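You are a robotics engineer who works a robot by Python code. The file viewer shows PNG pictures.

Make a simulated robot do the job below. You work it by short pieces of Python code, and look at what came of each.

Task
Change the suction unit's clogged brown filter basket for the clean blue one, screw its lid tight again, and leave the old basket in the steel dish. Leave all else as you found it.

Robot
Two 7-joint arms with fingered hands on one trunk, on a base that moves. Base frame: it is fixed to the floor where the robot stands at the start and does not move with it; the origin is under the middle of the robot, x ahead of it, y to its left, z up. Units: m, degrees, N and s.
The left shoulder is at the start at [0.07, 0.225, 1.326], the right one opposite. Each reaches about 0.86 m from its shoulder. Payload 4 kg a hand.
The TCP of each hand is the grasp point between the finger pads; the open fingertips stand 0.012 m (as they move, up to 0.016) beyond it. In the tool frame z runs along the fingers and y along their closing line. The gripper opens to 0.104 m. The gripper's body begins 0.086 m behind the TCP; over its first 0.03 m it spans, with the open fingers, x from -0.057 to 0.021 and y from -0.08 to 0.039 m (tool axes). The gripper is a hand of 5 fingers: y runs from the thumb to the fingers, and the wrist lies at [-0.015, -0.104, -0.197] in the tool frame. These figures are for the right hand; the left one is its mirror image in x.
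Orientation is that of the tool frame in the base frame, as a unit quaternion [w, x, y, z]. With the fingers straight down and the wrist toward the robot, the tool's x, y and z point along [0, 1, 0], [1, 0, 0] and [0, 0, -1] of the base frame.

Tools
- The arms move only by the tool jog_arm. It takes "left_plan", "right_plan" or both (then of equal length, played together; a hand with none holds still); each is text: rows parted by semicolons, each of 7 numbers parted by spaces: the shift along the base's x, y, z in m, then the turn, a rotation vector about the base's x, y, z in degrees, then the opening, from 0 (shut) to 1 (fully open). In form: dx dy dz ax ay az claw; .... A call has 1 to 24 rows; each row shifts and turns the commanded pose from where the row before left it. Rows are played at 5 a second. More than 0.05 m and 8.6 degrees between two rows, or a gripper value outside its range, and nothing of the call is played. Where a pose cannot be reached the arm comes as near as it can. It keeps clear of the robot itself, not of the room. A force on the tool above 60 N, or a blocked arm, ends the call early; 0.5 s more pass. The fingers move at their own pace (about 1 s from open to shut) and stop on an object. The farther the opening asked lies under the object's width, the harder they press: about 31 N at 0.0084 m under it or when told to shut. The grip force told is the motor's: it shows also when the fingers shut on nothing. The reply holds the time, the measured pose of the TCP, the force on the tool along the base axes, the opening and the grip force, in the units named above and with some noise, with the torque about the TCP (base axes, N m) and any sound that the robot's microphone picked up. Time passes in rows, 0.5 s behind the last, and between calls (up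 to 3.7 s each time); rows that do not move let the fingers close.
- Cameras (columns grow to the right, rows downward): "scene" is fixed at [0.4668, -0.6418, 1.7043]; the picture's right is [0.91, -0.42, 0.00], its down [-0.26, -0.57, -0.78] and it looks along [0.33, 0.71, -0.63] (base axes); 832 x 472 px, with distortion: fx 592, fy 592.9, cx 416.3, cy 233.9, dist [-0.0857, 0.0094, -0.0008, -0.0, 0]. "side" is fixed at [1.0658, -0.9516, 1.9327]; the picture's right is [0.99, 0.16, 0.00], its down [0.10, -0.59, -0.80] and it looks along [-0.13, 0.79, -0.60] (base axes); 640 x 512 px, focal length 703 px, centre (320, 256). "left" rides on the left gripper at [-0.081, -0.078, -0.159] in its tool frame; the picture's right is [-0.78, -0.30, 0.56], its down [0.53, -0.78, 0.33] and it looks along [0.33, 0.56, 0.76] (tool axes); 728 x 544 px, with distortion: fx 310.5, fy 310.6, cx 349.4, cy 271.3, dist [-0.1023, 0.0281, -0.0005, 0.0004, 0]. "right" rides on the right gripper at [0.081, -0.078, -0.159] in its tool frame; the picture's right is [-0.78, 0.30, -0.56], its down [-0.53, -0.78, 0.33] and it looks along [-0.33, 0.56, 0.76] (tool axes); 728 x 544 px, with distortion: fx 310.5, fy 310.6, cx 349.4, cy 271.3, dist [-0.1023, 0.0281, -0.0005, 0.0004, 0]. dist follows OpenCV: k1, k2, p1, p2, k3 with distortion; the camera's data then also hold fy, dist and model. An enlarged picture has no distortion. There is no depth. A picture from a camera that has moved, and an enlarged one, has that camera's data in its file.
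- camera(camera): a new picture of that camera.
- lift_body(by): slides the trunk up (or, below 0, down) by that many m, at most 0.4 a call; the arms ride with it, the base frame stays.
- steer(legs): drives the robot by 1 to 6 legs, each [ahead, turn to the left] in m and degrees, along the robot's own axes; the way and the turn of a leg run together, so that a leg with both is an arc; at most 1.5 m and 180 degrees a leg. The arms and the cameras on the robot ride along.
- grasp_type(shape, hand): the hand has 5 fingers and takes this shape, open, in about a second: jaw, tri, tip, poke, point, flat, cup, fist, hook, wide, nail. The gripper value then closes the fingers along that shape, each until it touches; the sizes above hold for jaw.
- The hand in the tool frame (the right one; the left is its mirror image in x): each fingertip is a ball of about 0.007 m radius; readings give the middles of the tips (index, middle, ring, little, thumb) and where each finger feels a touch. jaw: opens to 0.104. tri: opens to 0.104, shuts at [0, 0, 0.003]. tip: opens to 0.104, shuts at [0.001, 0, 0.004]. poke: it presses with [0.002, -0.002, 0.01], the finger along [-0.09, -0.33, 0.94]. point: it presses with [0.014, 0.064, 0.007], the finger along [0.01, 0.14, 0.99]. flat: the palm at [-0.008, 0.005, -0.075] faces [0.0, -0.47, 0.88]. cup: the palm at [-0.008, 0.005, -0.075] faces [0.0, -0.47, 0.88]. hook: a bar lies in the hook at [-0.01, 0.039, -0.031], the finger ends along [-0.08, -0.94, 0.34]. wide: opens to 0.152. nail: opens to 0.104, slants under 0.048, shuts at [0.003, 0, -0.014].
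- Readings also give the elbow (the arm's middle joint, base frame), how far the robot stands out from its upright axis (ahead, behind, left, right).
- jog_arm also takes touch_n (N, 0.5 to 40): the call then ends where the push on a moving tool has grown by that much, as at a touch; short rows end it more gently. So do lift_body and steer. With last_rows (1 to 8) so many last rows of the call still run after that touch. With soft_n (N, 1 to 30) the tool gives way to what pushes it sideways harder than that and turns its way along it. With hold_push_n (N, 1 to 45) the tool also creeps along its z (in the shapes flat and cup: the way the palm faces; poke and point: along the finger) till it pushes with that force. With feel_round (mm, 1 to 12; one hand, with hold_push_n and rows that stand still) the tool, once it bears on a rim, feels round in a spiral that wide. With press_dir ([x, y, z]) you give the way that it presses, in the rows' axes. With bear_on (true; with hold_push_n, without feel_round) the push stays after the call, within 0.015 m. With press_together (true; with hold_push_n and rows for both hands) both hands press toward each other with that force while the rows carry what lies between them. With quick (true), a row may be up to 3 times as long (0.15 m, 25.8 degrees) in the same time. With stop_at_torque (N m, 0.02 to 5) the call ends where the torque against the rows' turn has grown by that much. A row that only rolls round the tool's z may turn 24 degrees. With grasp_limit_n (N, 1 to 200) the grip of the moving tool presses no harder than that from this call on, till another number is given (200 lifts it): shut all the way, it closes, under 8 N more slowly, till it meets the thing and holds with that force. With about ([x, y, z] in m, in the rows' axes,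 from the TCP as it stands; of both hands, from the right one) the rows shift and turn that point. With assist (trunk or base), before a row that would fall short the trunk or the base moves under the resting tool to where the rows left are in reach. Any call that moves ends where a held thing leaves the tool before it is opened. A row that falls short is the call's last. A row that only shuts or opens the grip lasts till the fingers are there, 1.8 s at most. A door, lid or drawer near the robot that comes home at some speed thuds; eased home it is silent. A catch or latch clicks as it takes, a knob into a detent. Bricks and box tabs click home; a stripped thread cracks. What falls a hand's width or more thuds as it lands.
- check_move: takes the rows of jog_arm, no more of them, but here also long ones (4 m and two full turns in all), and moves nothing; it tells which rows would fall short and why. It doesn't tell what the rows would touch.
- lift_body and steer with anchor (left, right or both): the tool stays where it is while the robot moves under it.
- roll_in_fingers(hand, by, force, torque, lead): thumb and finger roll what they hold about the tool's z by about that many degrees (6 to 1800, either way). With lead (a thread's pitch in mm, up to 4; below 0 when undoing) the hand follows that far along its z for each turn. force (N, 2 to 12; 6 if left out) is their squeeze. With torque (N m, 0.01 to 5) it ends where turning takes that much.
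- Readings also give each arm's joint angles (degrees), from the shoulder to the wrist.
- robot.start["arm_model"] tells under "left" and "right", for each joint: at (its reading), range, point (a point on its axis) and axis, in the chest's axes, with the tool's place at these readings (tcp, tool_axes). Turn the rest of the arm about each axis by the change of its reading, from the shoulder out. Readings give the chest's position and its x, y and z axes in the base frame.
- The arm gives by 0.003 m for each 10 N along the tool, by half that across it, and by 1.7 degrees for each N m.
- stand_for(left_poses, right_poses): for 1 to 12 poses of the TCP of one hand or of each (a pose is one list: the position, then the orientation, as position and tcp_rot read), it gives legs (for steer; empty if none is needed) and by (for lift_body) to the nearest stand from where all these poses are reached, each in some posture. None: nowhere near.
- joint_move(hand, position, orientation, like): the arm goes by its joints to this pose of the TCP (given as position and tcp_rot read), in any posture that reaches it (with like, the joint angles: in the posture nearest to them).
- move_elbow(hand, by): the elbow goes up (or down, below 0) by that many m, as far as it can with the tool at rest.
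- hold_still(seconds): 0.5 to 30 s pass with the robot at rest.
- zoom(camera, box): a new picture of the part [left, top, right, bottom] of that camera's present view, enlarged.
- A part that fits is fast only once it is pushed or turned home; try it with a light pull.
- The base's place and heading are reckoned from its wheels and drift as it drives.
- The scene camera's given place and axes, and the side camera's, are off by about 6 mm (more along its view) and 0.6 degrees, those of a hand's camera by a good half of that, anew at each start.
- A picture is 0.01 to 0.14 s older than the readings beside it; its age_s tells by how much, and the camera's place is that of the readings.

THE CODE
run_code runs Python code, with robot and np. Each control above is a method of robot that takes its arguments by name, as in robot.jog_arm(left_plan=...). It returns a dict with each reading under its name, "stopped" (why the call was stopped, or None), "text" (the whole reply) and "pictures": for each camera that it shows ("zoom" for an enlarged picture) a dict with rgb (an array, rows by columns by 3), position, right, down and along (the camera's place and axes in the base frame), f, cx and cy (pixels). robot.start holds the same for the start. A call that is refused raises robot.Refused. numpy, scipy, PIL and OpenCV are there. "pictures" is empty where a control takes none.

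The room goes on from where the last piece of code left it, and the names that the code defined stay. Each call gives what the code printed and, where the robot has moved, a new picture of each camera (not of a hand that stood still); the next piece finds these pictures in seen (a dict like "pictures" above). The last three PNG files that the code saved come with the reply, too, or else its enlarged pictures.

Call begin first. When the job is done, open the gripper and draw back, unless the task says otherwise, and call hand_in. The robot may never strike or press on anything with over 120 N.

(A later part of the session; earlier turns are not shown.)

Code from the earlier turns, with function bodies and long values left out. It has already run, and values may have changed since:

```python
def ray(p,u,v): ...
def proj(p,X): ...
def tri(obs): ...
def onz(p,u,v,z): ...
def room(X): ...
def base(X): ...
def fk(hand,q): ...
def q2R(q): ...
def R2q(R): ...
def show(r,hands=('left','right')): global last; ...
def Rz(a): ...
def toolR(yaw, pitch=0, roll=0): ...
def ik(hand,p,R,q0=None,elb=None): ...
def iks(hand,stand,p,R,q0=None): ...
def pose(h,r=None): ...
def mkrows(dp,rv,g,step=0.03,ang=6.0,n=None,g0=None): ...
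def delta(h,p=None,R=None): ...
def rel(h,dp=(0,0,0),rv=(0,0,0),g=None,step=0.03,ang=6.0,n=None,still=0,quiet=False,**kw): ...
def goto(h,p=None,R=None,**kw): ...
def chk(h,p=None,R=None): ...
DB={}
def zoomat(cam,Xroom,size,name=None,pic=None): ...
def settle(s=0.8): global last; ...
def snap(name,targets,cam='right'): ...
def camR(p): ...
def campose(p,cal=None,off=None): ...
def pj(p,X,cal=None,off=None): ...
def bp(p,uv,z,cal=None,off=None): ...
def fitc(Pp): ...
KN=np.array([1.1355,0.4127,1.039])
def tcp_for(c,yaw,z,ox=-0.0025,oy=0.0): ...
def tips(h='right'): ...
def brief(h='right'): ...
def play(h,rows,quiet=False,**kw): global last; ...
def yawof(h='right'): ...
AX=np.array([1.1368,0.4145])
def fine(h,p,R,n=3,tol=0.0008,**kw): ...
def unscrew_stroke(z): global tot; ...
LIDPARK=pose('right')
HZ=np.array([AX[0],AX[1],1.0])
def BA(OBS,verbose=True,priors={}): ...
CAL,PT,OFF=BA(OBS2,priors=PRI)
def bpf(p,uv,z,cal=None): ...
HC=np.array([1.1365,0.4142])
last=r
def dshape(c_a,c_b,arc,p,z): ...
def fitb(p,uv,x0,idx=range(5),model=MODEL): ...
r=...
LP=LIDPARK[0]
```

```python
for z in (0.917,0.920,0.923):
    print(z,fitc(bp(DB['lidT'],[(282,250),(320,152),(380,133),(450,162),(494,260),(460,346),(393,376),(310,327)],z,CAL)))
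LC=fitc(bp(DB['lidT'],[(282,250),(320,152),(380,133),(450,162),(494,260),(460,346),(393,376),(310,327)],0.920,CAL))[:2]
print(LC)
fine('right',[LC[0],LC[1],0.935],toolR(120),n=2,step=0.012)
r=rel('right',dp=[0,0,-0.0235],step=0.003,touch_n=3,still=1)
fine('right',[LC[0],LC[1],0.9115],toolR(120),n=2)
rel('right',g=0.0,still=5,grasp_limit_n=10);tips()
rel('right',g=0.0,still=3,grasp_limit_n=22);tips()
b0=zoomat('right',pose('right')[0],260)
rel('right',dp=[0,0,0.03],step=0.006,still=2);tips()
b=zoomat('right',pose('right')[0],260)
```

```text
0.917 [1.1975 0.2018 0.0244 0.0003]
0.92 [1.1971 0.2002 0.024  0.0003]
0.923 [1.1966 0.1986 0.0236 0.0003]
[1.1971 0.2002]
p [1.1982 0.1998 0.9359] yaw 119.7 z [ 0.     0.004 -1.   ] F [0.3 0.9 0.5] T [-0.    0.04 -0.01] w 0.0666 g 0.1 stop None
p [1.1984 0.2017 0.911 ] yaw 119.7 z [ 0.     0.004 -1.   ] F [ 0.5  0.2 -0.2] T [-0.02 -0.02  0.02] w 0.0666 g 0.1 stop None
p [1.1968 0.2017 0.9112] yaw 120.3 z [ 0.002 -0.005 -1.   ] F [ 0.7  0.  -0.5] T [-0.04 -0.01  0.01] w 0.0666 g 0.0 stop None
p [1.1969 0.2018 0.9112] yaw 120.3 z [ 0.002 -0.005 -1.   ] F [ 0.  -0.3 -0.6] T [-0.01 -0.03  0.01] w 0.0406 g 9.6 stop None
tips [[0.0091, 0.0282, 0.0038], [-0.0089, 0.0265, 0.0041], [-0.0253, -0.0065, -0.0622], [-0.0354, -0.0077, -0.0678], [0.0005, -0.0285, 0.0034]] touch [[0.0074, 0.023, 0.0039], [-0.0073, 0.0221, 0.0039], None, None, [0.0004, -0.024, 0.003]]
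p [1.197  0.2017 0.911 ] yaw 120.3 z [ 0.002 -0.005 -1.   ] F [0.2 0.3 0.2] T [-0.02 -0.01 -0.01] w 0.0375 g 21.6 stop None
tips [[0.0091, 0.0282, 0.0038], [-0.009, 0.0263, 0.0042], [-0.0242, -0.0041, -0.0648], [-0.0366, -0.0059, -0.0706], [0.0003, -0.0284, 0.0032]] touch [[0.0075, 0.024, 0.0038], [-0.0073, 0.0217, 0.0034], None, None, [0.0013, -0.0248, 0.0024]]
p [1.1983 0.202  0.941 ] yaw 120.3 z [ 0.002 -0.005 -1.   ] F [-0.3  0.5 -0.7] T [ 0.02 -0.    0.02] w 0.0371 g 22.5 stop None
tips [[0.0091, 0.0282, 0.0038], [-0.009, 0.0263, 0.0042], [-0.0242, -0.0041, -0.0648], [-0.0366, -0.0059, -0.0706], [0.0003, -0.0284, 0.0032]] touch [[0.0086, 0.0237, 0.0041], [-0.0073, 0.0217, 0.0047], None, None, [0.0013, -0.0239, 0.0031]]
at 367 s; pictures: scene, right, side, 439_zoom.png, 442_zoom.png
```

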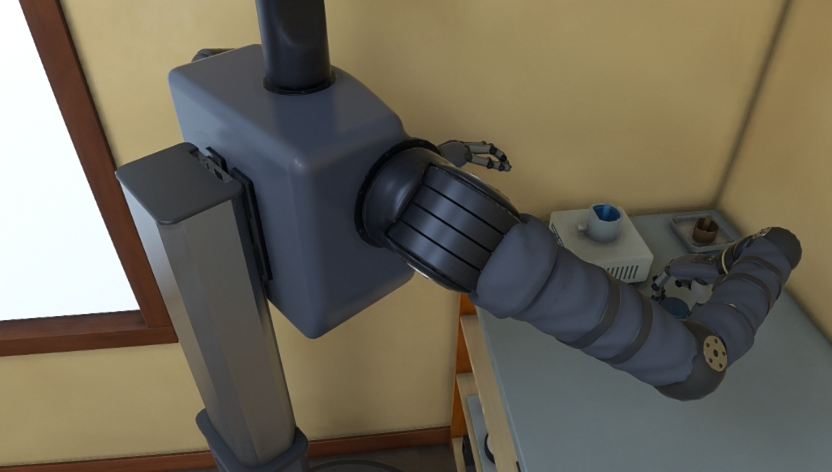

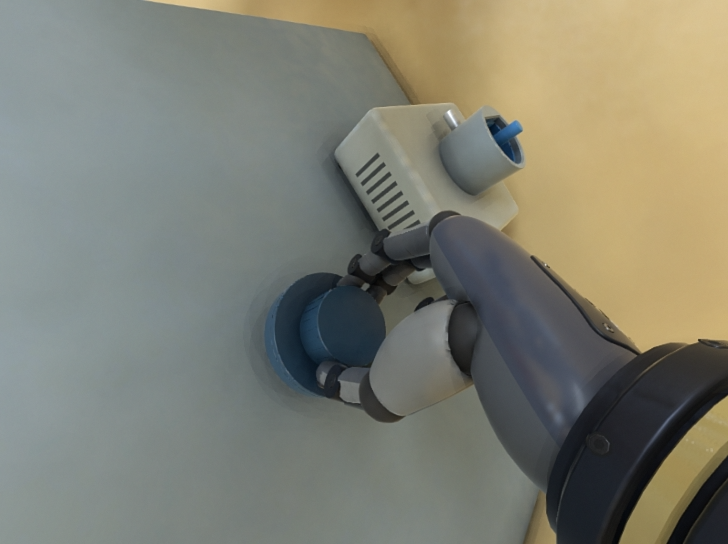

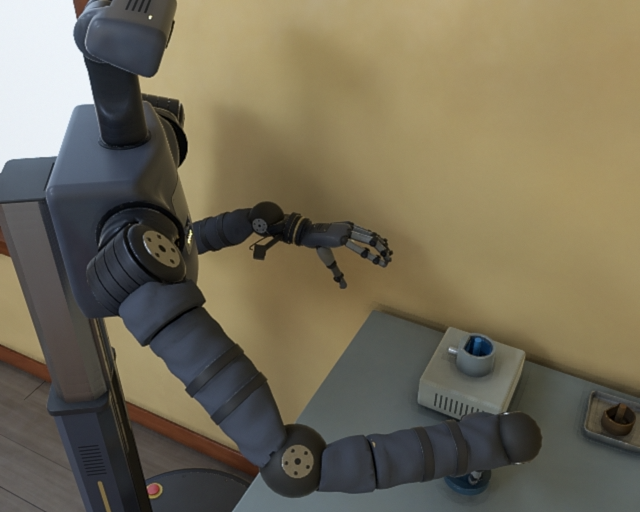

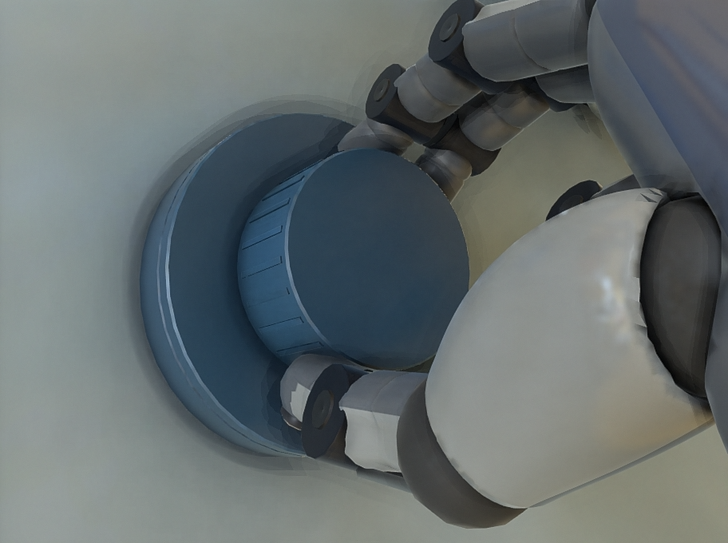

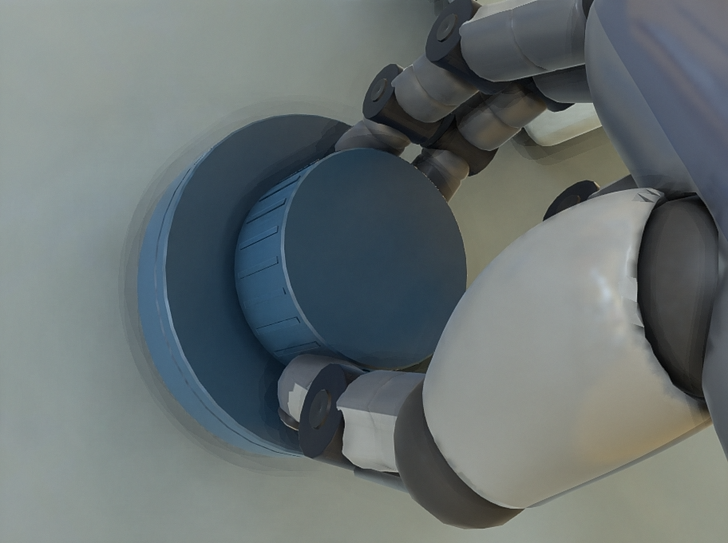

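```python
p,R=pose('right')
kc=fitc(bp(b,[(282,250),(310,166),(365,148),(430,180),(466,260),(410,369),(325,340)],p[2]+0.009,CAL));print(kc)
o=R.T@(np.r_[kc[:2],p[2]]-p);print('offset in tool',o)
rel('right',dp=[0,0,0.135],step=0.02,quiet=True)
pt,Rt=tcp_for(HC,120,1.075,ox=o[0],oy=o[1])
goto('right',pt,Rt,step=0.02)
pt[2]=1.052
fine('right',pt,Rt,step=0.006)
settle()
a=zoomat('left',KN-[0,0,0.02],140);b=zoomat('right',HZ,260);c=zoomat('side',KN-[0,0,0.03],120);tips()
```

```text
[1.1957 0.2003 0.0239 0.0004]
offset in tool [ 0.0031 -0.0002  0.    ]
p [1.1399 0.4159 1.0727] yaw 120.3 z [-0.003  0.001 -1.   ] F [-0.8 -0.5 -0.9] T [ 0.01  0.03 -0.02] w 0.0371 g 21.9 stop None
p [1.1385 0.4157 1.0522] yaw 119.8 z [-0.001  0.002 -1.   ] F [-0.2  0.3 -1.4] T [-0.03  0.01  0.02] w 0.0371 g 21.8 stop None
tips [[0.0091, 0.0282, 0.0038], [-0.009, 0.0263, 0.0042], [-0.0242, -0.0041, -0.0648], [-0.0366, -0.0059, -0.0706], [0.0003, -0.0284, 0.0032]] touch [[0.0083, 0.0244, 0.0045], [-0.0076, 0.0216, 0.0036], None, None, [0.001, -0.0243, 0.0023]]
at 374 s; pictures: scene, right, side, 449_zoom.png, 451_zoom.png, 453_zoom.png
```

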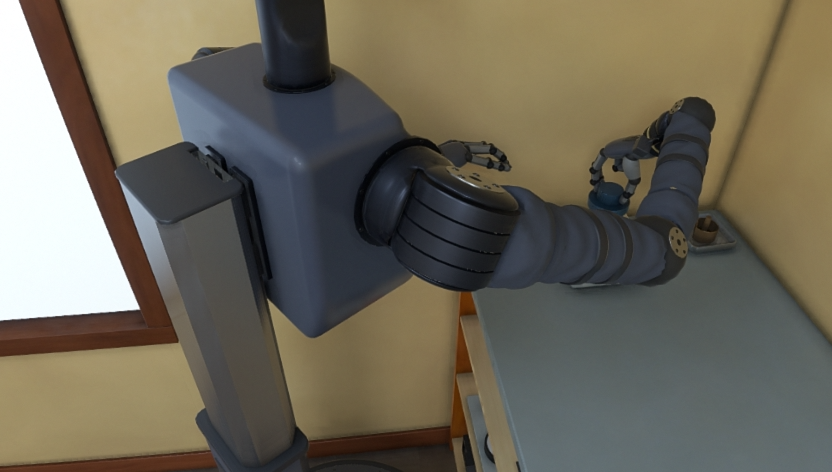

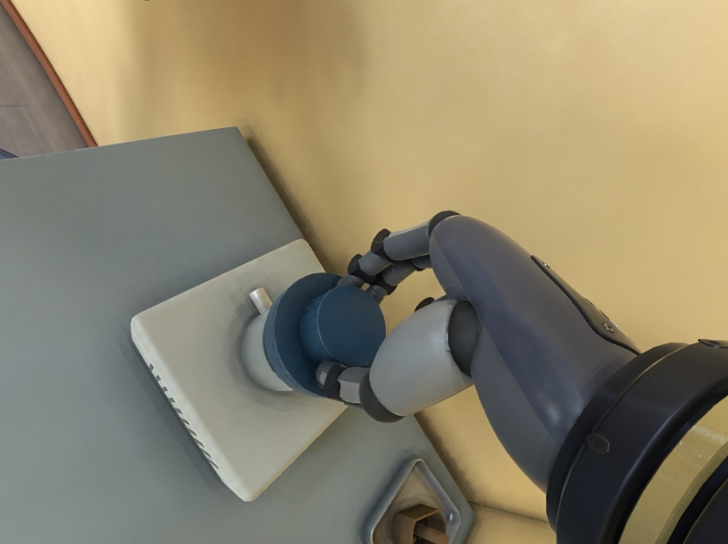

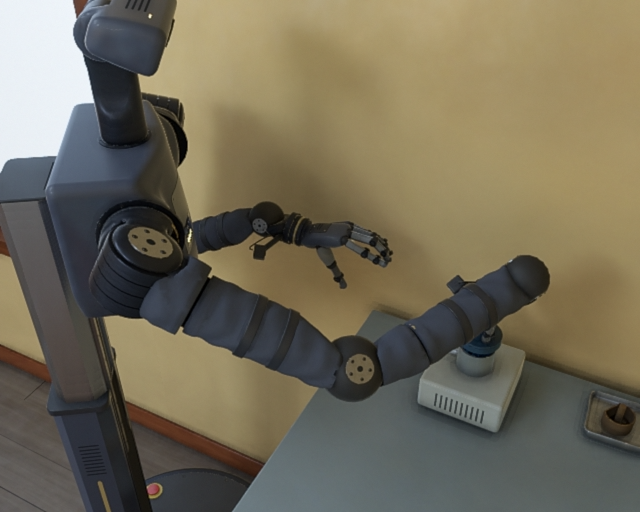

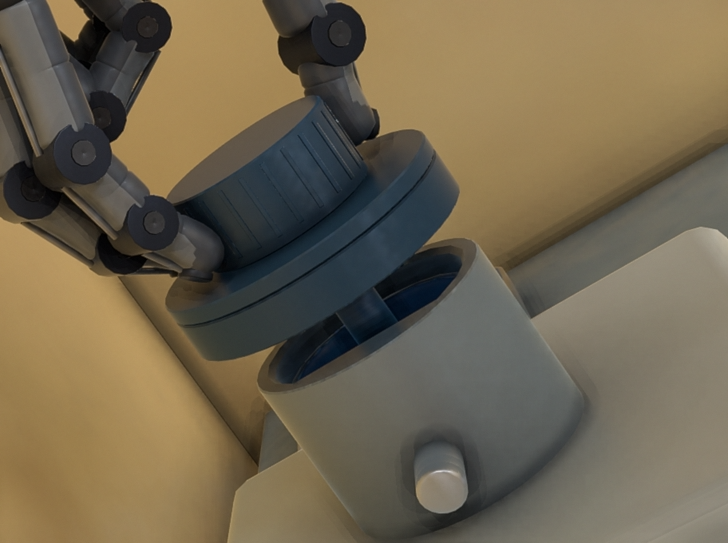

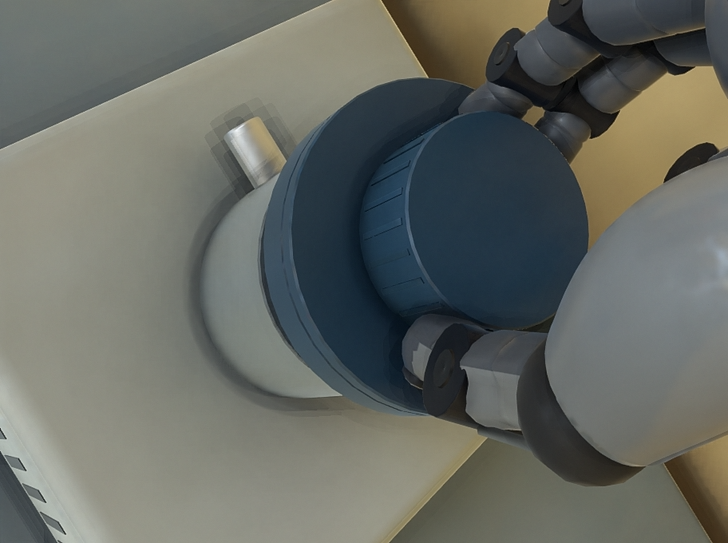

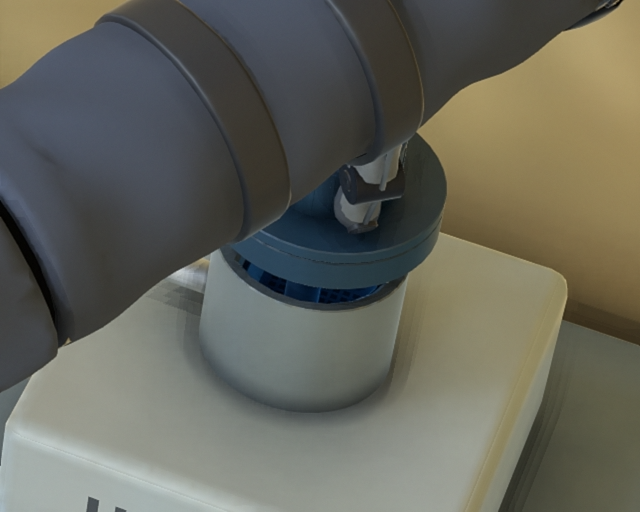

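```python
def lat(p,l,r):
    az=[]
    for uv in (l,r):
        o_,d=ray(p,*uv);d=room(d);az.append(np.arctan2(d[1],d[0]))
    o_=room(o_);D=np.linalg.norm(HC-o_[:2]);a0=np.arctan2(*(HC-o_[:2])[::-1])
    return np.array([(np.mean(az)-a0)*D,abs(az[0]-az[1])/2*D])*1000
print('left cam: lid',lat(a,(167,304),(427,141)),lat(a,(197,350),(457,186)),'neck',lat(a,(260,388),(477,247)))
print('right cam: nozzle',bp(b,[(238,127)],0.9734,CAL),'knob',fitc(bp(b,[(405,215),(432,130),(487,112),(552,145),(588,225),(530,329),(447,303)],pose('right')[0][2]+0.009,CAL)))
```

```text
left cam: lid [ 4.326  38.9302] [ 4.8803 39.2243] neck [ 3.3828 33.215 ]
right cam: nozzle [[1.0841 0.4137 0.9734]] knob [1.1365 0.4145 0.0236 0.0003]
at 374 s; pictures: none, as the robot has not moved
```

```python
rel('right',dp=[-0.001,-0.001,-0.008],step=0.003,still=1,touch_n=4)
r=rel('right',dp=[0,0,-0.02],step=0.001,touch_n=4);tips()
a=zoomat('left',KN-[0,0,0.02],140)
```

```text
p [1.1392 0.4158 1.045 ] yaw 119.8 z [-0.001  0.002 -1.   ] F [ 0.2 -1.1 -1.5] T [-0.01 -0.04  0.02] w 0.0374 g 22.2 stop None
  >> ["stopped in row 17 (right hand): the force on the tool changed by as much as was asked; the commanded pose now lies on the row's line, as far along as the tool got"]
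p [1.1386 0.4162 1.0301] yaw 119.8 z [-0.001  0.002 -1.   ] F [-0.  -0.5  1.3] T [ 0.   -0.03  0.  ] w 0.0373 g 22.2 stop stopped in row 17 (right hand): the force on the tool changed by as much as was asked; the commanded pose now lies on the row's line, as far along as the tool got
tips [[0.008, 0.0272, 0.004], [-0.009, 0.0263, 0.0042], [-0.0247, -0.0053, -0.0656], [-0.0368, -0.0066, -0.0707], [0.0007, -0.0289, 0.0033]] touch [[0.0067, 0.0232, 0.0039], [-0.007, 0.022, 0.0039], None, None, [0.0012, -0.0239, 0.0029]]
at 379 s; pictures: scene, right, side, 458_zoom.png
```

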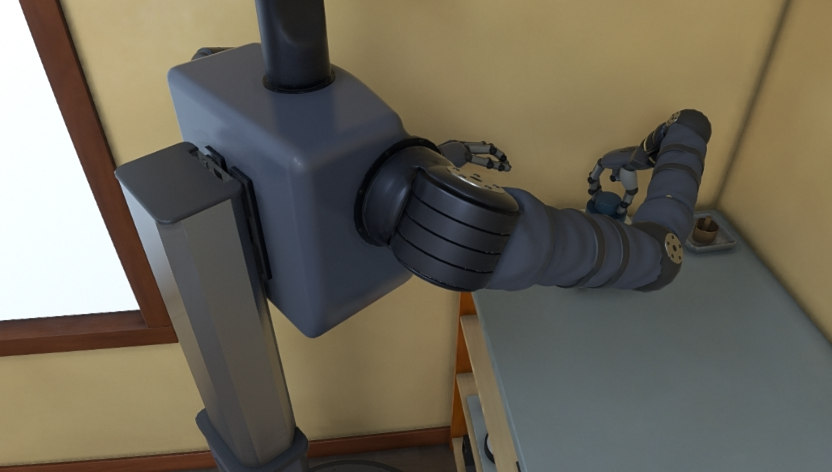

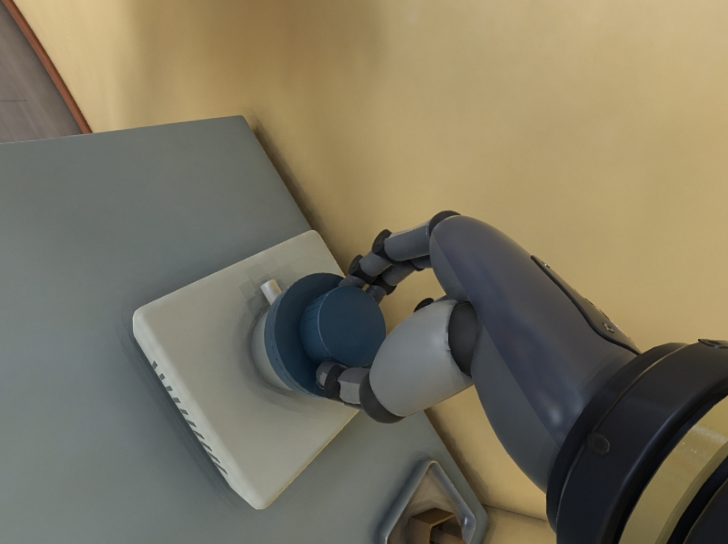

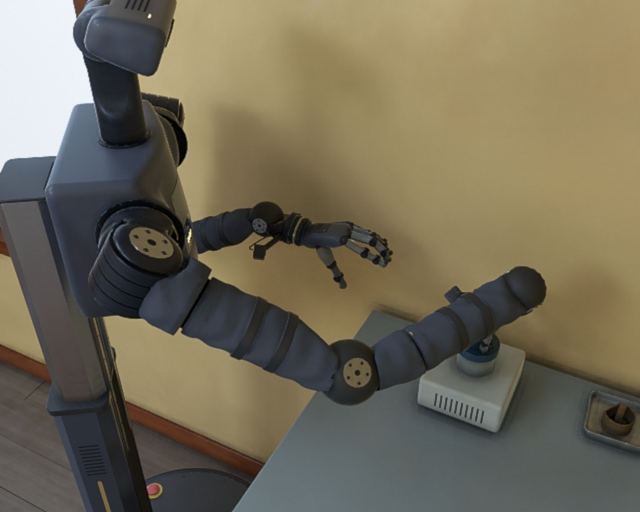

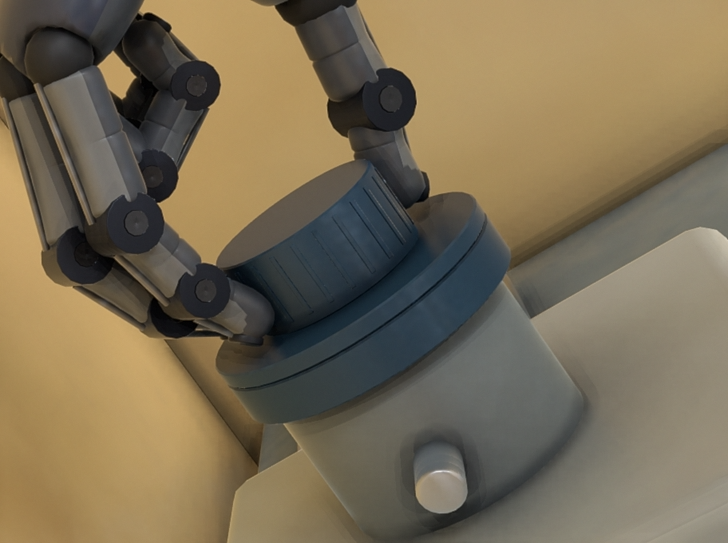

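```python
turned=0
def cw(n,stepdeg=17,off=(0,0),lim=0.3,push=3):
    global turned
    for i in range(n):
        F=room(last['right_wrist_force']);p,R=pose('right');y0=yawof()
        dz=-0.00014+np.clip((F[2]-push)*0.00018,-0.0007,0.0007)
        ab=base(R@[off[0],off[1],0])
        r=rel('right',dp=[F[0]*0.00012,F[1]*0.00012,dz],rv=[0,0,-stepdeg],ang=4.3,still=3,stop_at_torque=lim,about=[float(v) for v in ab])
        turned+=y0-yawof()
        if r['stopped'] or abs(room(r['right_wrist_torque'])[2])>lim: return True
    return False
rel('right',dp=[0,0,-0.0008],still=3)
hit=cw(6,off=o[:2]);print(turned,hit);tips()
a=zoomat('left',KN-[0,0,0.02],140)
```

```text
p [1.1386 0.4162 1.0299] yaw 119.8 z [-0.001  0.002 -1.   ] F [ 0.2 -0.2  4.2] T [-0.01 -0.    0.02] w 0.0373 g 22.1 stop None
p [1.1382 0.4156 1.0298] yaw 102.7 z [ 0.001  0.002 -1.   ] F [-1.3  0.3  2.3] T [-0.01  0.02  0.04] w 0.0372 g 21.7 stop None
p [1.138  0.4132 1.0301] yaw 85.7 z [ 0.001  0.004 -1.   ] F [-0.5  0.2  1.9] T [-0.01  0.02  0.02] w 0.0372 g 22.7 stop None
p [1.1386 0.4137 1.0312] yaw 68.9 z [ 0.004  0.004 -1.   ] F [0.3 2.1 3.1] T [-0.03  0.02  0.01] w 0.0372 g 21.9 stop None
p [1.1386 0.4123 1.0299] yaw 52.1 z [ 0.003  0.004 -1.   ] F [0.1 2.4 3. ] T [0.03 0.02 0.03] w 0.0372 g 22.0 stop None
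p [1.1383 0.4121 1.0298] yaw 34.4 z [ 0.005  0.003 -1.   ] F [0.3 0.7 3.7] T [-0.    0.03  0.03] w 0.0371 g 21.7 stop None
p [1.1369 0.4104 1.0287] yaw 18.1 z [ 0.008 -0.002 -1.   ] F [2.  1.2 3.2] T [0.03 0.01 0.  ] w 0.0371 g 21.6 stop None
101.78352349223262 False
tips [[0.0075, 0.0279, 0.0042], [-0.0083, 0.0261, 0.004], [-0.0247, -0.0053, -0.0656], [-0.0368, -0.0066, -0.0707], [-0.0001, -0.0277, 0.0029]] touch [[0.0068, 0.0239, 0.0036], [-0.0066, 0.0219, 0.004], None, None, [0.0013, -0.0243, 0.0033]]
at 389 s; pictures: scene, right, side, 468_zoom.png
```

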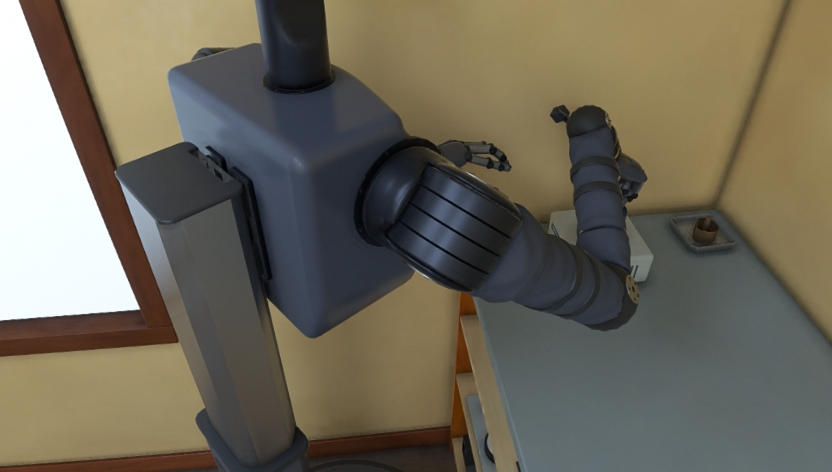

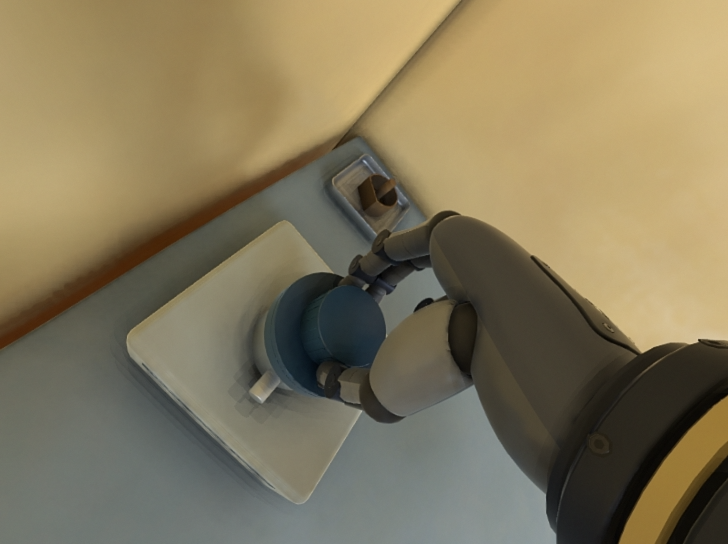

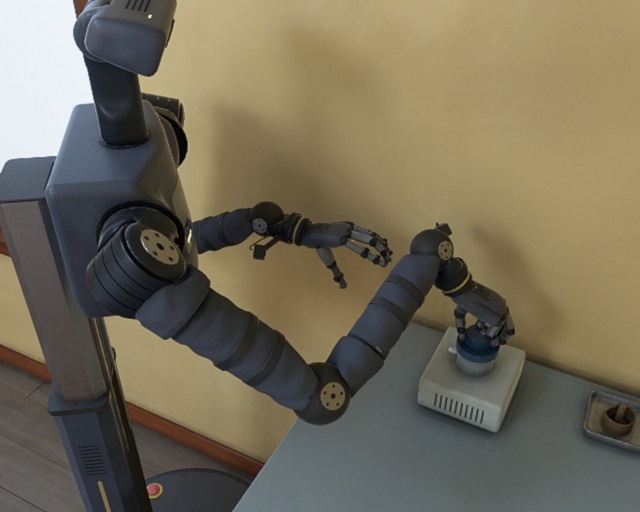

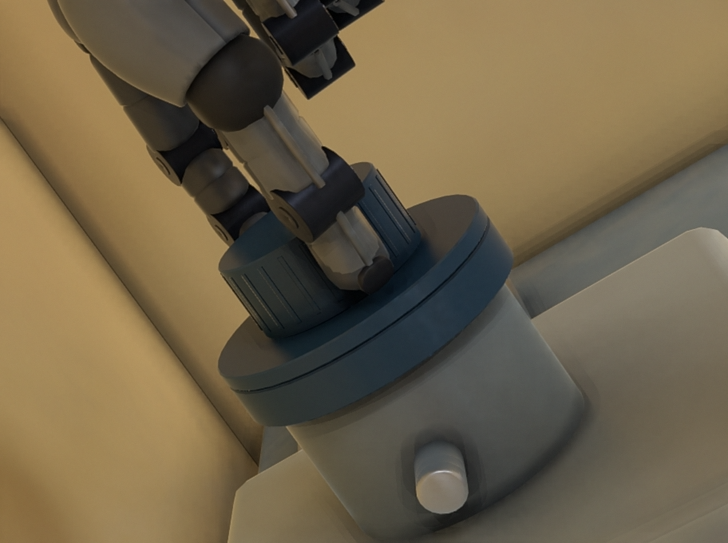

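```python
rel('right',dp=[0,0,0.0028],still=3)
eng=room(last['right_wrist_force'])[2]<-2.2
rel('right',dp=[0,0,-0.0018],still=1,quiet=True)
print('engaged',eng)
AX=np.array([1.1365,0.4141])
def regrip(yaw=122,lim=200):
    z=1.0295-0.003*turned/360
    rel('right',g=0.62,still=2,quiet=True)
    fine('right',[AX[0],AX[1],z+0.0005],toolR(yaw),n=4,ang=7)
    rel('right',g=0.0,still=3,grasp_limit_n=lim,quiet=True);tips()
    rel('right',dp=[0,0,-0.0007],still=3)
if eng:
    for k in range(3):
        regrip();hit=cw(6);print('turned',turned,hit)
        if hit: break
a=zoomat('left',KN-[0,0,0.02],140)
```

```text
p [1.1369 0.4104 1.0292] yaw 17.9 z [ 0.003 -0.004 -1.   ] F [ 3.4  2.  -1.5] T [ 0.03 -0.01  0.02] w 0.0372 g 21.7 stop None
engaged False
at 391 s; pictures: scene, side, 473_zoom.png
```

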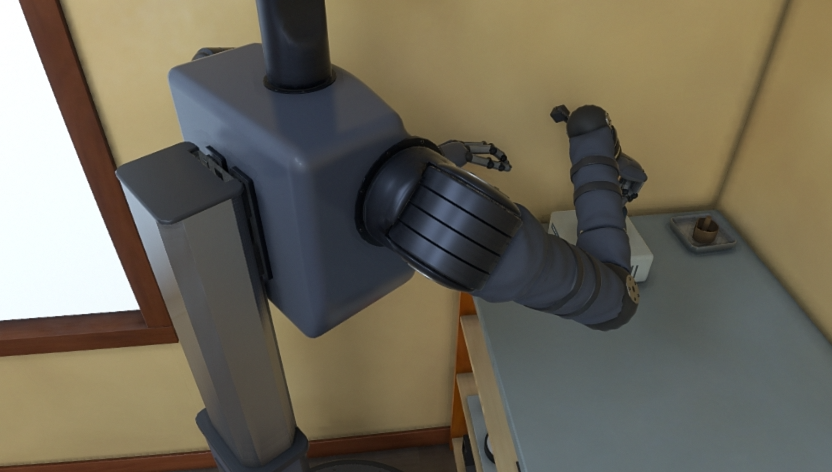

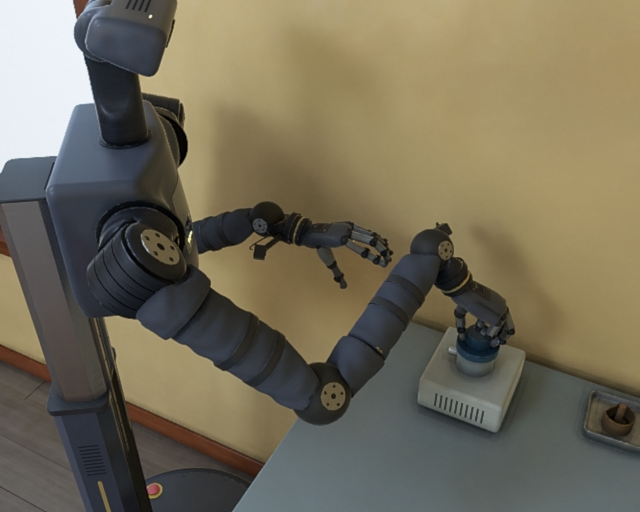

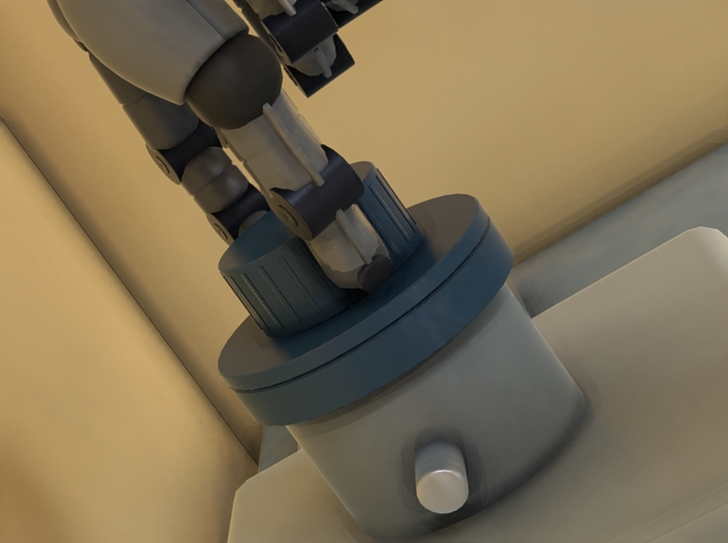

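```python
rel('right',dp=[0,0,0.0036],still=3)
eng=room(last['right_wrist_force'])[2]<-2.8
rel('right',dp=[0,0,-0.003],still=2)
print('engaged',eng)
if eng:
    for k in range(3):
        regrip();hit=cw(6);print('turned',turned,hit)
        if hit: break
a=zoomat('left',KN-[0,0,0.02],140)
```

```text
p [1.1375 0.4105 1.0296] yaw 18.1 z [ 0.003 -0.004 -1.   ] F [ 1.6  0.5 -5.2] T [-0.    0.03  0.01] w 0.0368 g 22.4 stop None
p [1.1377 0.4105 1.0293] yaw 18.2 z [ 0.001 -0.003 -1.   ] F [ 0.2 -0.6 -1.2] T [0.01 0.01 0.01] w 0.0371 g 21.6 stop None
engaged True
p [1.1364 0.4142 1.0293] yaw 122.0 z [-0.001 -0.003 -1.   ] F [-0.1 -0.1  0.4] T [0.04 0.   0.02] w 0.0653 g 0.1 stop None
tips [[0.0093, 0.0259, 0.0038], [-0.0104, 0.0259, 0.0038], [-0.0245, -0.007, -0.0611], [-0.0365, -0.0083, -0.0678], [0.0005, -0.0283, 0.0034]] touch [[0.0088, 0.023, 0.0045], [-0.009, 0.0221, 0.0044], None, None, [0.0002, -0.0251, 0.0031]]
p [1.1363 0.4146 1.0293] yaw 121.9 z [ 0.001 -0.002 -1.   ] F [ 0.1  1.5 -0.2] T [ 0.01 -0.03 -0.05] w 0.0345 g 31.0 stop None
p [1.1363 0.4145 1.0291] yaw 104.9 z [ 0.001 -0.004 -1.   ] F [0.9 0.5 0.4] T [ 0.02 -0.03  0.08] w 0.034 g 30.8 stop None
p [1.1365 0.4143 1.0288] yaw 88.0 z [-0.002 -0.    -1.   ] F [2.9 2.4 2.7] T [-0.04 -0.06  0.03] w 0.034 g 30.8 stop None
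p [1.1375 0.4138 1.0286] yaw 70.9 z [ 0.  0. -1.] F [1.6 1.2 3. ] T [-0.03  0.04  0.05] w 0.034 g 31.0 stop None
p [1.1375 0.4135 1.0284] yaw 54.2 z [ 0.  0. -1.] F [1.7 0.  2.4] T [-0.08  0.02  0.06] w 0.034 g 30.6 stop None
p [1.1372 0.4139 1.0283] yaw 36.9 z [-0.003  0.003 -1.   ] F [-0.8 -1.9  3.1] T [0.02 0.01 0.07] w 0.0335 g 30.9 stop None
p [1.137  0.4142 1.0282] yaw 20.3 z [-0.002 -0.004 -1.   ] F [-1.8  0.   3.1] T [-0.01  0.01  0.  ] w 0.0339 g 31.1 stop None
turned 203.3751279617865 False
p [1.1369 0.4134 1.0283] yaw 121.8 z [-0.005  0.002 -1.   ] F [ 0.4  0.3 -0.9] T [-0.01  0.01  0.  ] w 0.0631 g 0.1 stop None
tips [[0.009, 0.0271, 0.0027], [-0.0101, 0.0272, 0.0044], [-0.0258, -0.0074, -0.0633], [-0.0359, -0.0068, -0.0688], [0.0007, -0.0284, 0.0032]] touch [[0.0082, 0.023, 0.003], [-0.0082, 0.0228, 0.0038], None, None, [0.0004, -0.0226, 0.0031]]
p [1.1366 0.4131 1.0283] yaw 121.8 z [-0.004  0.    -1.   ] F [-0.1 -0.3  0.2] T [-0.08 -0.03  0.01] w 0.0362 g 30.6 stop None
p [1.1349 0.4136 1.0263] yaw 104.7 z [-0.001  0.002 -1.   ] F [ 0.4 -0.7  2.9] T [-0.06 -0.01  0.07] w 0.0356 g 31.2 stop None
p [1.1349 0.414  1.0262] yaw 88.1 z [-0.002 -0.    -1.   ] F [-1.   0.2  2.8] T [-0.01  0.03  0.  ] w 0.0353 g 30.6 stop None
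p [1.135 0.414 1.026] yaw 71.1 z [ 0.     0.002 -1.   ] F [-0.8  0.4  2.5] T [-0.01  0.01  0.02] w 0.036 g 30.8 stop None
p [1.1348 0.4143 1.0274] yaw 53.8 z [ 0.002 -0.    -1.   ] F [-2.2  0.7  2.6] T [ 0.04 -0.01  0.03] w 0.0351 g 30.8 stop None
p [1.1346 0.4146 1.0273] yaw 37.1 z [ 0.006  0.005 -1.   ] F [-0.3  0.9  2.2] T [ 0.01 -0.03  0.01] w 0.0351 g 31.2 stop None
p [1.1348 0.4147 1.0271] yaw 19.8 z [ 0.004  0.005 -1.   ] F [-0.2  3.3  3.6] T [ 0.03 -0.01  0.02] w 0.035 g 30.5 stop None
turned 305.33896743122347 False
p [1.1361 0.4138 1.0279] yaw 122.0 z [-0.001  0.006 -1.   ] F [0.5 0.2 0.1] T [-0.    0.01  0.03] w 0.065 g 0.0 stop None
tips [[0.0092, 0.0265, 0.0048], [-0.0097, 0.027, 0.0038], [-0.0254, -0.0063, -0.0627], [-0.0359, -0.0077, -0.0679], [-0.0002, -0.0279, 0.0027]] touch [[0.0077, 0.0223, 0.0046], [-0.0081, 0.0229, 0.0046], None, None, [-0.0007, -0.0236, 0.0029]]
p [1.1359 0.4136 1.0275] yaw 122.0 z [ 0.001  0.007 -1.   ] F [0.1 1.1 2.1] T [-0.01 -0.03  0.  ] w 0.034 g 30.9 stop None
p [1.1351 0.4133 1.0273] yaw 104.9 z [ 0.004  0.007 -1.   ] F [-0.8 -0.2  2. ] T [ 0.03 -0.01  0.04] w 0.0337 g 30.7 stop None
p [1.1354 0.4137 1.0272] yaw 88.2 z [ 0.006  0.001 -1.   ] F [-0.9  0.8  3.7] T [-0.01 -0.    0.03] w 0.0335 g 31.0 stop None
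p [1.1347 0.4145 1.0268] yaw 71.1 z [ 0.     0.002 -1.   ] F [0.8 1.9 3.5] T [-0.03  0.04  0.05] w 0.0338 g 30.7 stop None
p [1.1344 0.4149 1.0267] yaw 54.2 z [ 0.004 -0.001 -1.   ] F [0.8 2.3 3.9] T [ 0.03 -0.04  0.03] w 0.0335 g 30.7 stop None
p [1.1361 0.4165 1.0251] yaw 37.0 z [ 0.006  0.    -1.   ] F [1.5 1.6 3.6] T [ 0.01 -0.02  0.02] w 0.0335 g 30.3 stop None
p [1.1366 0.4165 1.0249] yaw 19.8 z [ 0.005 -0.003 -1.   ] F [0.8 2.7 3.9] T [ 0.01 -0.03  0.06] w 0.0335 g 31.2 stop None
turned 407.53058163341365 False
at 446 s; pictures: scene, right, side, 510_zoom.png
```

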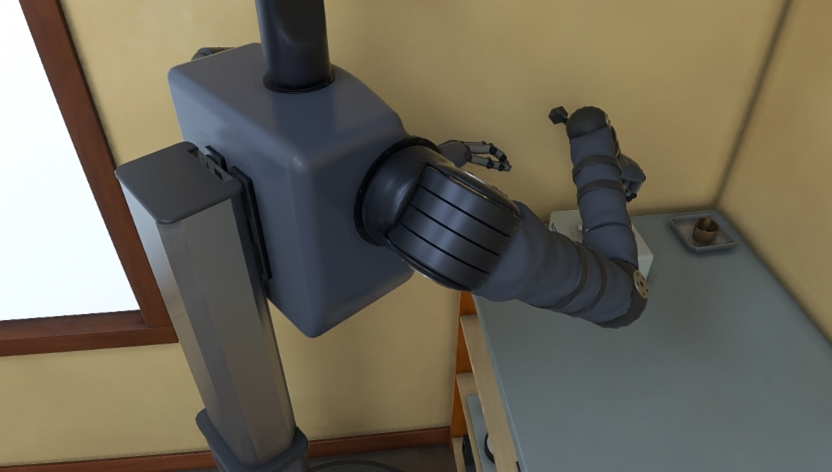

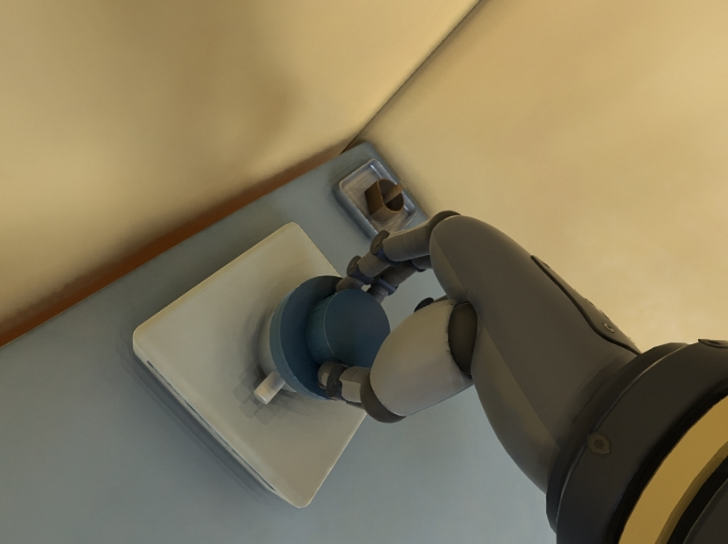

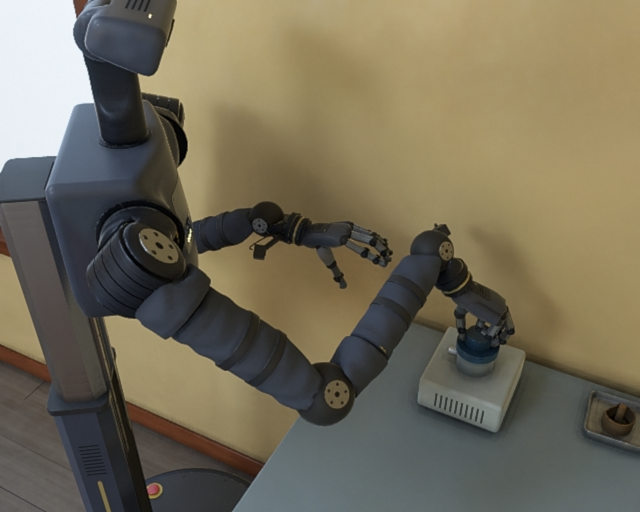

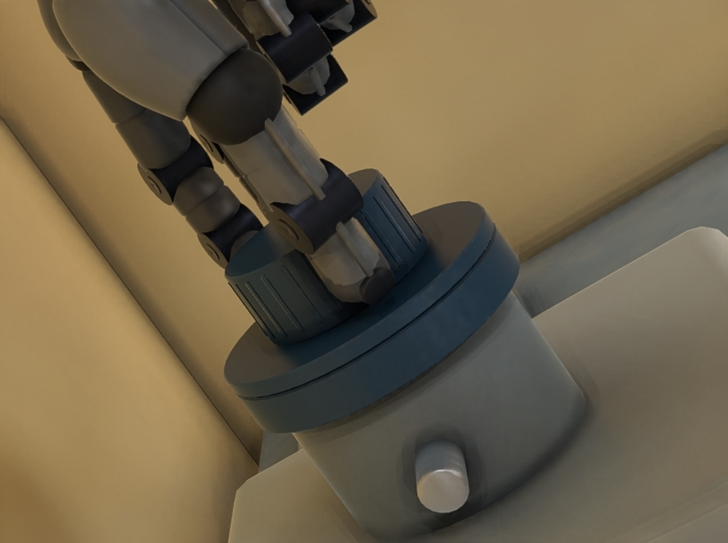

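```python
for n in (6,6,4):
    regrip();hit=cw(n);print('turned',turned,hit)
    if hit: break
a=zoomat('left',KN-[0,0,0.02],140)
```

```text
p [1.136  0.4137 1.0269] yaw 122.1 z [ 0.004 -0.003 -1.   ] F [0.3 0.  0.2] T [ 0.02  0.01 -0.01] w 0.0655 g 0.1 stop None
tips [[0.0096, 0.0259, 0.004], [-0.0094, 0.0265, 0.0043], [-0.0256, -0.0076, -0.0631], [-0.036, -0.0082, -0.0685], [-0.0009, -0.0277, 0.0025]] touch [[0.0084, 0.0213, 0.0038], [-0.0072, 0.0233, 0.0042], None, None, [0.0007, -0.0236, 0.0037]]
p [1.1358 0.4137 1.0267] yaw 122.1 z [ 0.003 -0.001 -1.   ] F [-1.3 -0.2 -0.2] T [ 0.06  0.01 -0.02] w 0.0356 g 21.5 stop None
p [1.1356 0.4138 1.0256] yaw 105.0 z [ 0.003  0.003 -1.   ] F [-2.5  0.2  2.6] T [-0.01 -0.01 -0.01] w 0.0351 g 31.1 stop None
p [1.1355 0.4141 1.0255] yaw 88.2 z [ 0.006  0.003 -1.   ] F [-1.3  2.3  2.3] T [0.02 0.04 0.04] w 0.0343 g 31.3 stop None
p [1.1351 0.4143 1.0256] yaw 70.8 z [ 0.006 -0.    -1.   ] F [-0.5  1.3  3.2] T [0.   0.02 0.03] w 0.0344 g 31.5 stop None
p [1.1351 0.4149 1.0255] yaw 54.2 z [ 0.     0.002 -1.   ] F [-0.1  4.2  1.6] T [-0.01 -0.03  0.04] w 0.0341 g 31.0 stop None
p [1.1352 0.4154 1.0253] yaw 36.8 z [ 0.002 -0.001 -1.   ] F [0.3 3.3 2.9] T [ 0.05 -0.    0.08] w 0.0343 g 31.1 stop None
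p [1.1358 0.4155 1.025 ] yaw 19.7 z [ 0.005  0.002 -1.   ] F [2.7 2.3 2.2] T [-0.01 -0.03  0.04] w 0.0344 g 31.1 stop None
turned 509.99775701512397 False
p [1.1365 0.4142 1.0255] yaw 121.9 z [-0.006 -0.005 -1.   ] F [-0.5 -1.   0.4] T [0.01 0.   0.02] w 0.0655 g 0.1 stop None
tips [[0.009, 0.0248, 0.0036], [-0.008, 0.0255, 0.0039], [-0.0247, -0.0074, -0.0613], [-0.0365, -0.0082, -0.0671], [-0.0002, -0.0288, 0.0034]] touch [[0.0069, 0.0222, 0.0037], [-0.0068, 0.0218, 0.0038], None, None, [0.0008, -0.0252, 0.0039]]
p [1.1366 0.4142 1.0254] yaw 121.9 z [-0.005 -0.003 -1.   ] F [ 0.7 -0.2 -0.3] T [ 0.02  0.02 -0.01] w 0.0339 g 30.7 stop None
p [1.1364 0.4143 1.025 ] yaw 105.4 z [-0.002 -0.001 -1.   ] F [-1.   0.2  2.5] T [-0.04 -0.    0.  ] w 0.0334 g 31.3 stop None
p [1.1371 0.4167 1.024 ] yaw 88.0 z [-0.002 -0.    -1.   ] F [-0.4 -0.3  2.8] T [-0.02  0.02  0.04] w 0.0337 g 30.9 stop None
p [1.1372 0.4165 1.0238] yaw 71.0 z [ 0.     0.004 -1.   ] F [0.6 0.6 3.8] T [-0.01  0.01  0.04] w 0.0337 g 30.9 stop None
p [1.1369 0.4168 1.0239] yaw 54.0 z [ 0.002  0.002 -1.   ] F [1.9 3.1 0.9] T [ 0.03 -0.06  0.02] w 0.0338 g 30.3 stop None
p [1.1353 0.4164 1.0245] yaw 37.0 z [ 0.003  0.003 -1.   ] F [0.7 0.  2.4] T [ 0.03 -0.05  0.04] w 0.0329 g 31.3 stop None
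p [1.1384 0.4148 1.0236] yaw 20.0 z [ 0.003  0.001 -1.   ] F [3.  0.1 2.5] T [ 0.01 -0.08  0.06] w 0.0334 g 30.9 stop None
turned 611.9131088178027 False
p [1.1364 0.4157 1.0247] yaw 121.8 z [ 0.006  0.007 -1.   ] F [0.3 0.2 0.3] T [-0.01  0.01  0.01] w 0.0654 g 0.1 stop None
tips [[0.0099, 0.0264, 0.0038], [-0.0096, 0.0259, 0.0026], [-0.0252, -0.0063, -0.0623], [-0.0367, -0.0075, -0.0681], [0.0004, -0.03, 0.0037]] touch [[0.0086, 0.0222, 0.0042], [-0.0083, 0.0222, 0.0027], None, None, [-0.0006, -0.0235, 0.0033]]
p [1.1368 0.4141 1.0256] yaw 121.8 z [ 0.005  0.004 -1.   ] F [ 0.3 -1.7  2.3] T [ 0.01  0.   -0.08] w 0.034 g 30.8 stop None
p [1.1365 0.4138 1.0255] yaw 105.1 z [ 0.005  0.004 -1.   ] F [0.3 0.2 2.6] T [ 0.   -0.01  0.06] w 0.034 g 30.8 stop None
p [1.1367 0.4138 1.0253] yaw 88.2 z [ 0.001  0.006 -1.   ] F [-0.   0.1  3.1] T [0.03 0.02 0.04] w 0.034 g 30.8 stop None
p [1.137  0.414  1.0247] yaw 71.0 z [ 0.002  0.002 -1.   ] F [2.4 1.4 3.1] T [ 0.03 -0.03 -0.02] w 0.034 g 31.1 stop None
p [1.1367 0.4142 1.0246] yaw 53.8 z [ 0.004 -0.003 -1.   ] F [ 1.2 -2.1  2.6] T [ 0.   -0.07  0.05] w 0.0338 g 31.2 stop None
turned 679.9229052552226 False
at 503 s; pictures: scene, right, side, 548_zoom.png
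```

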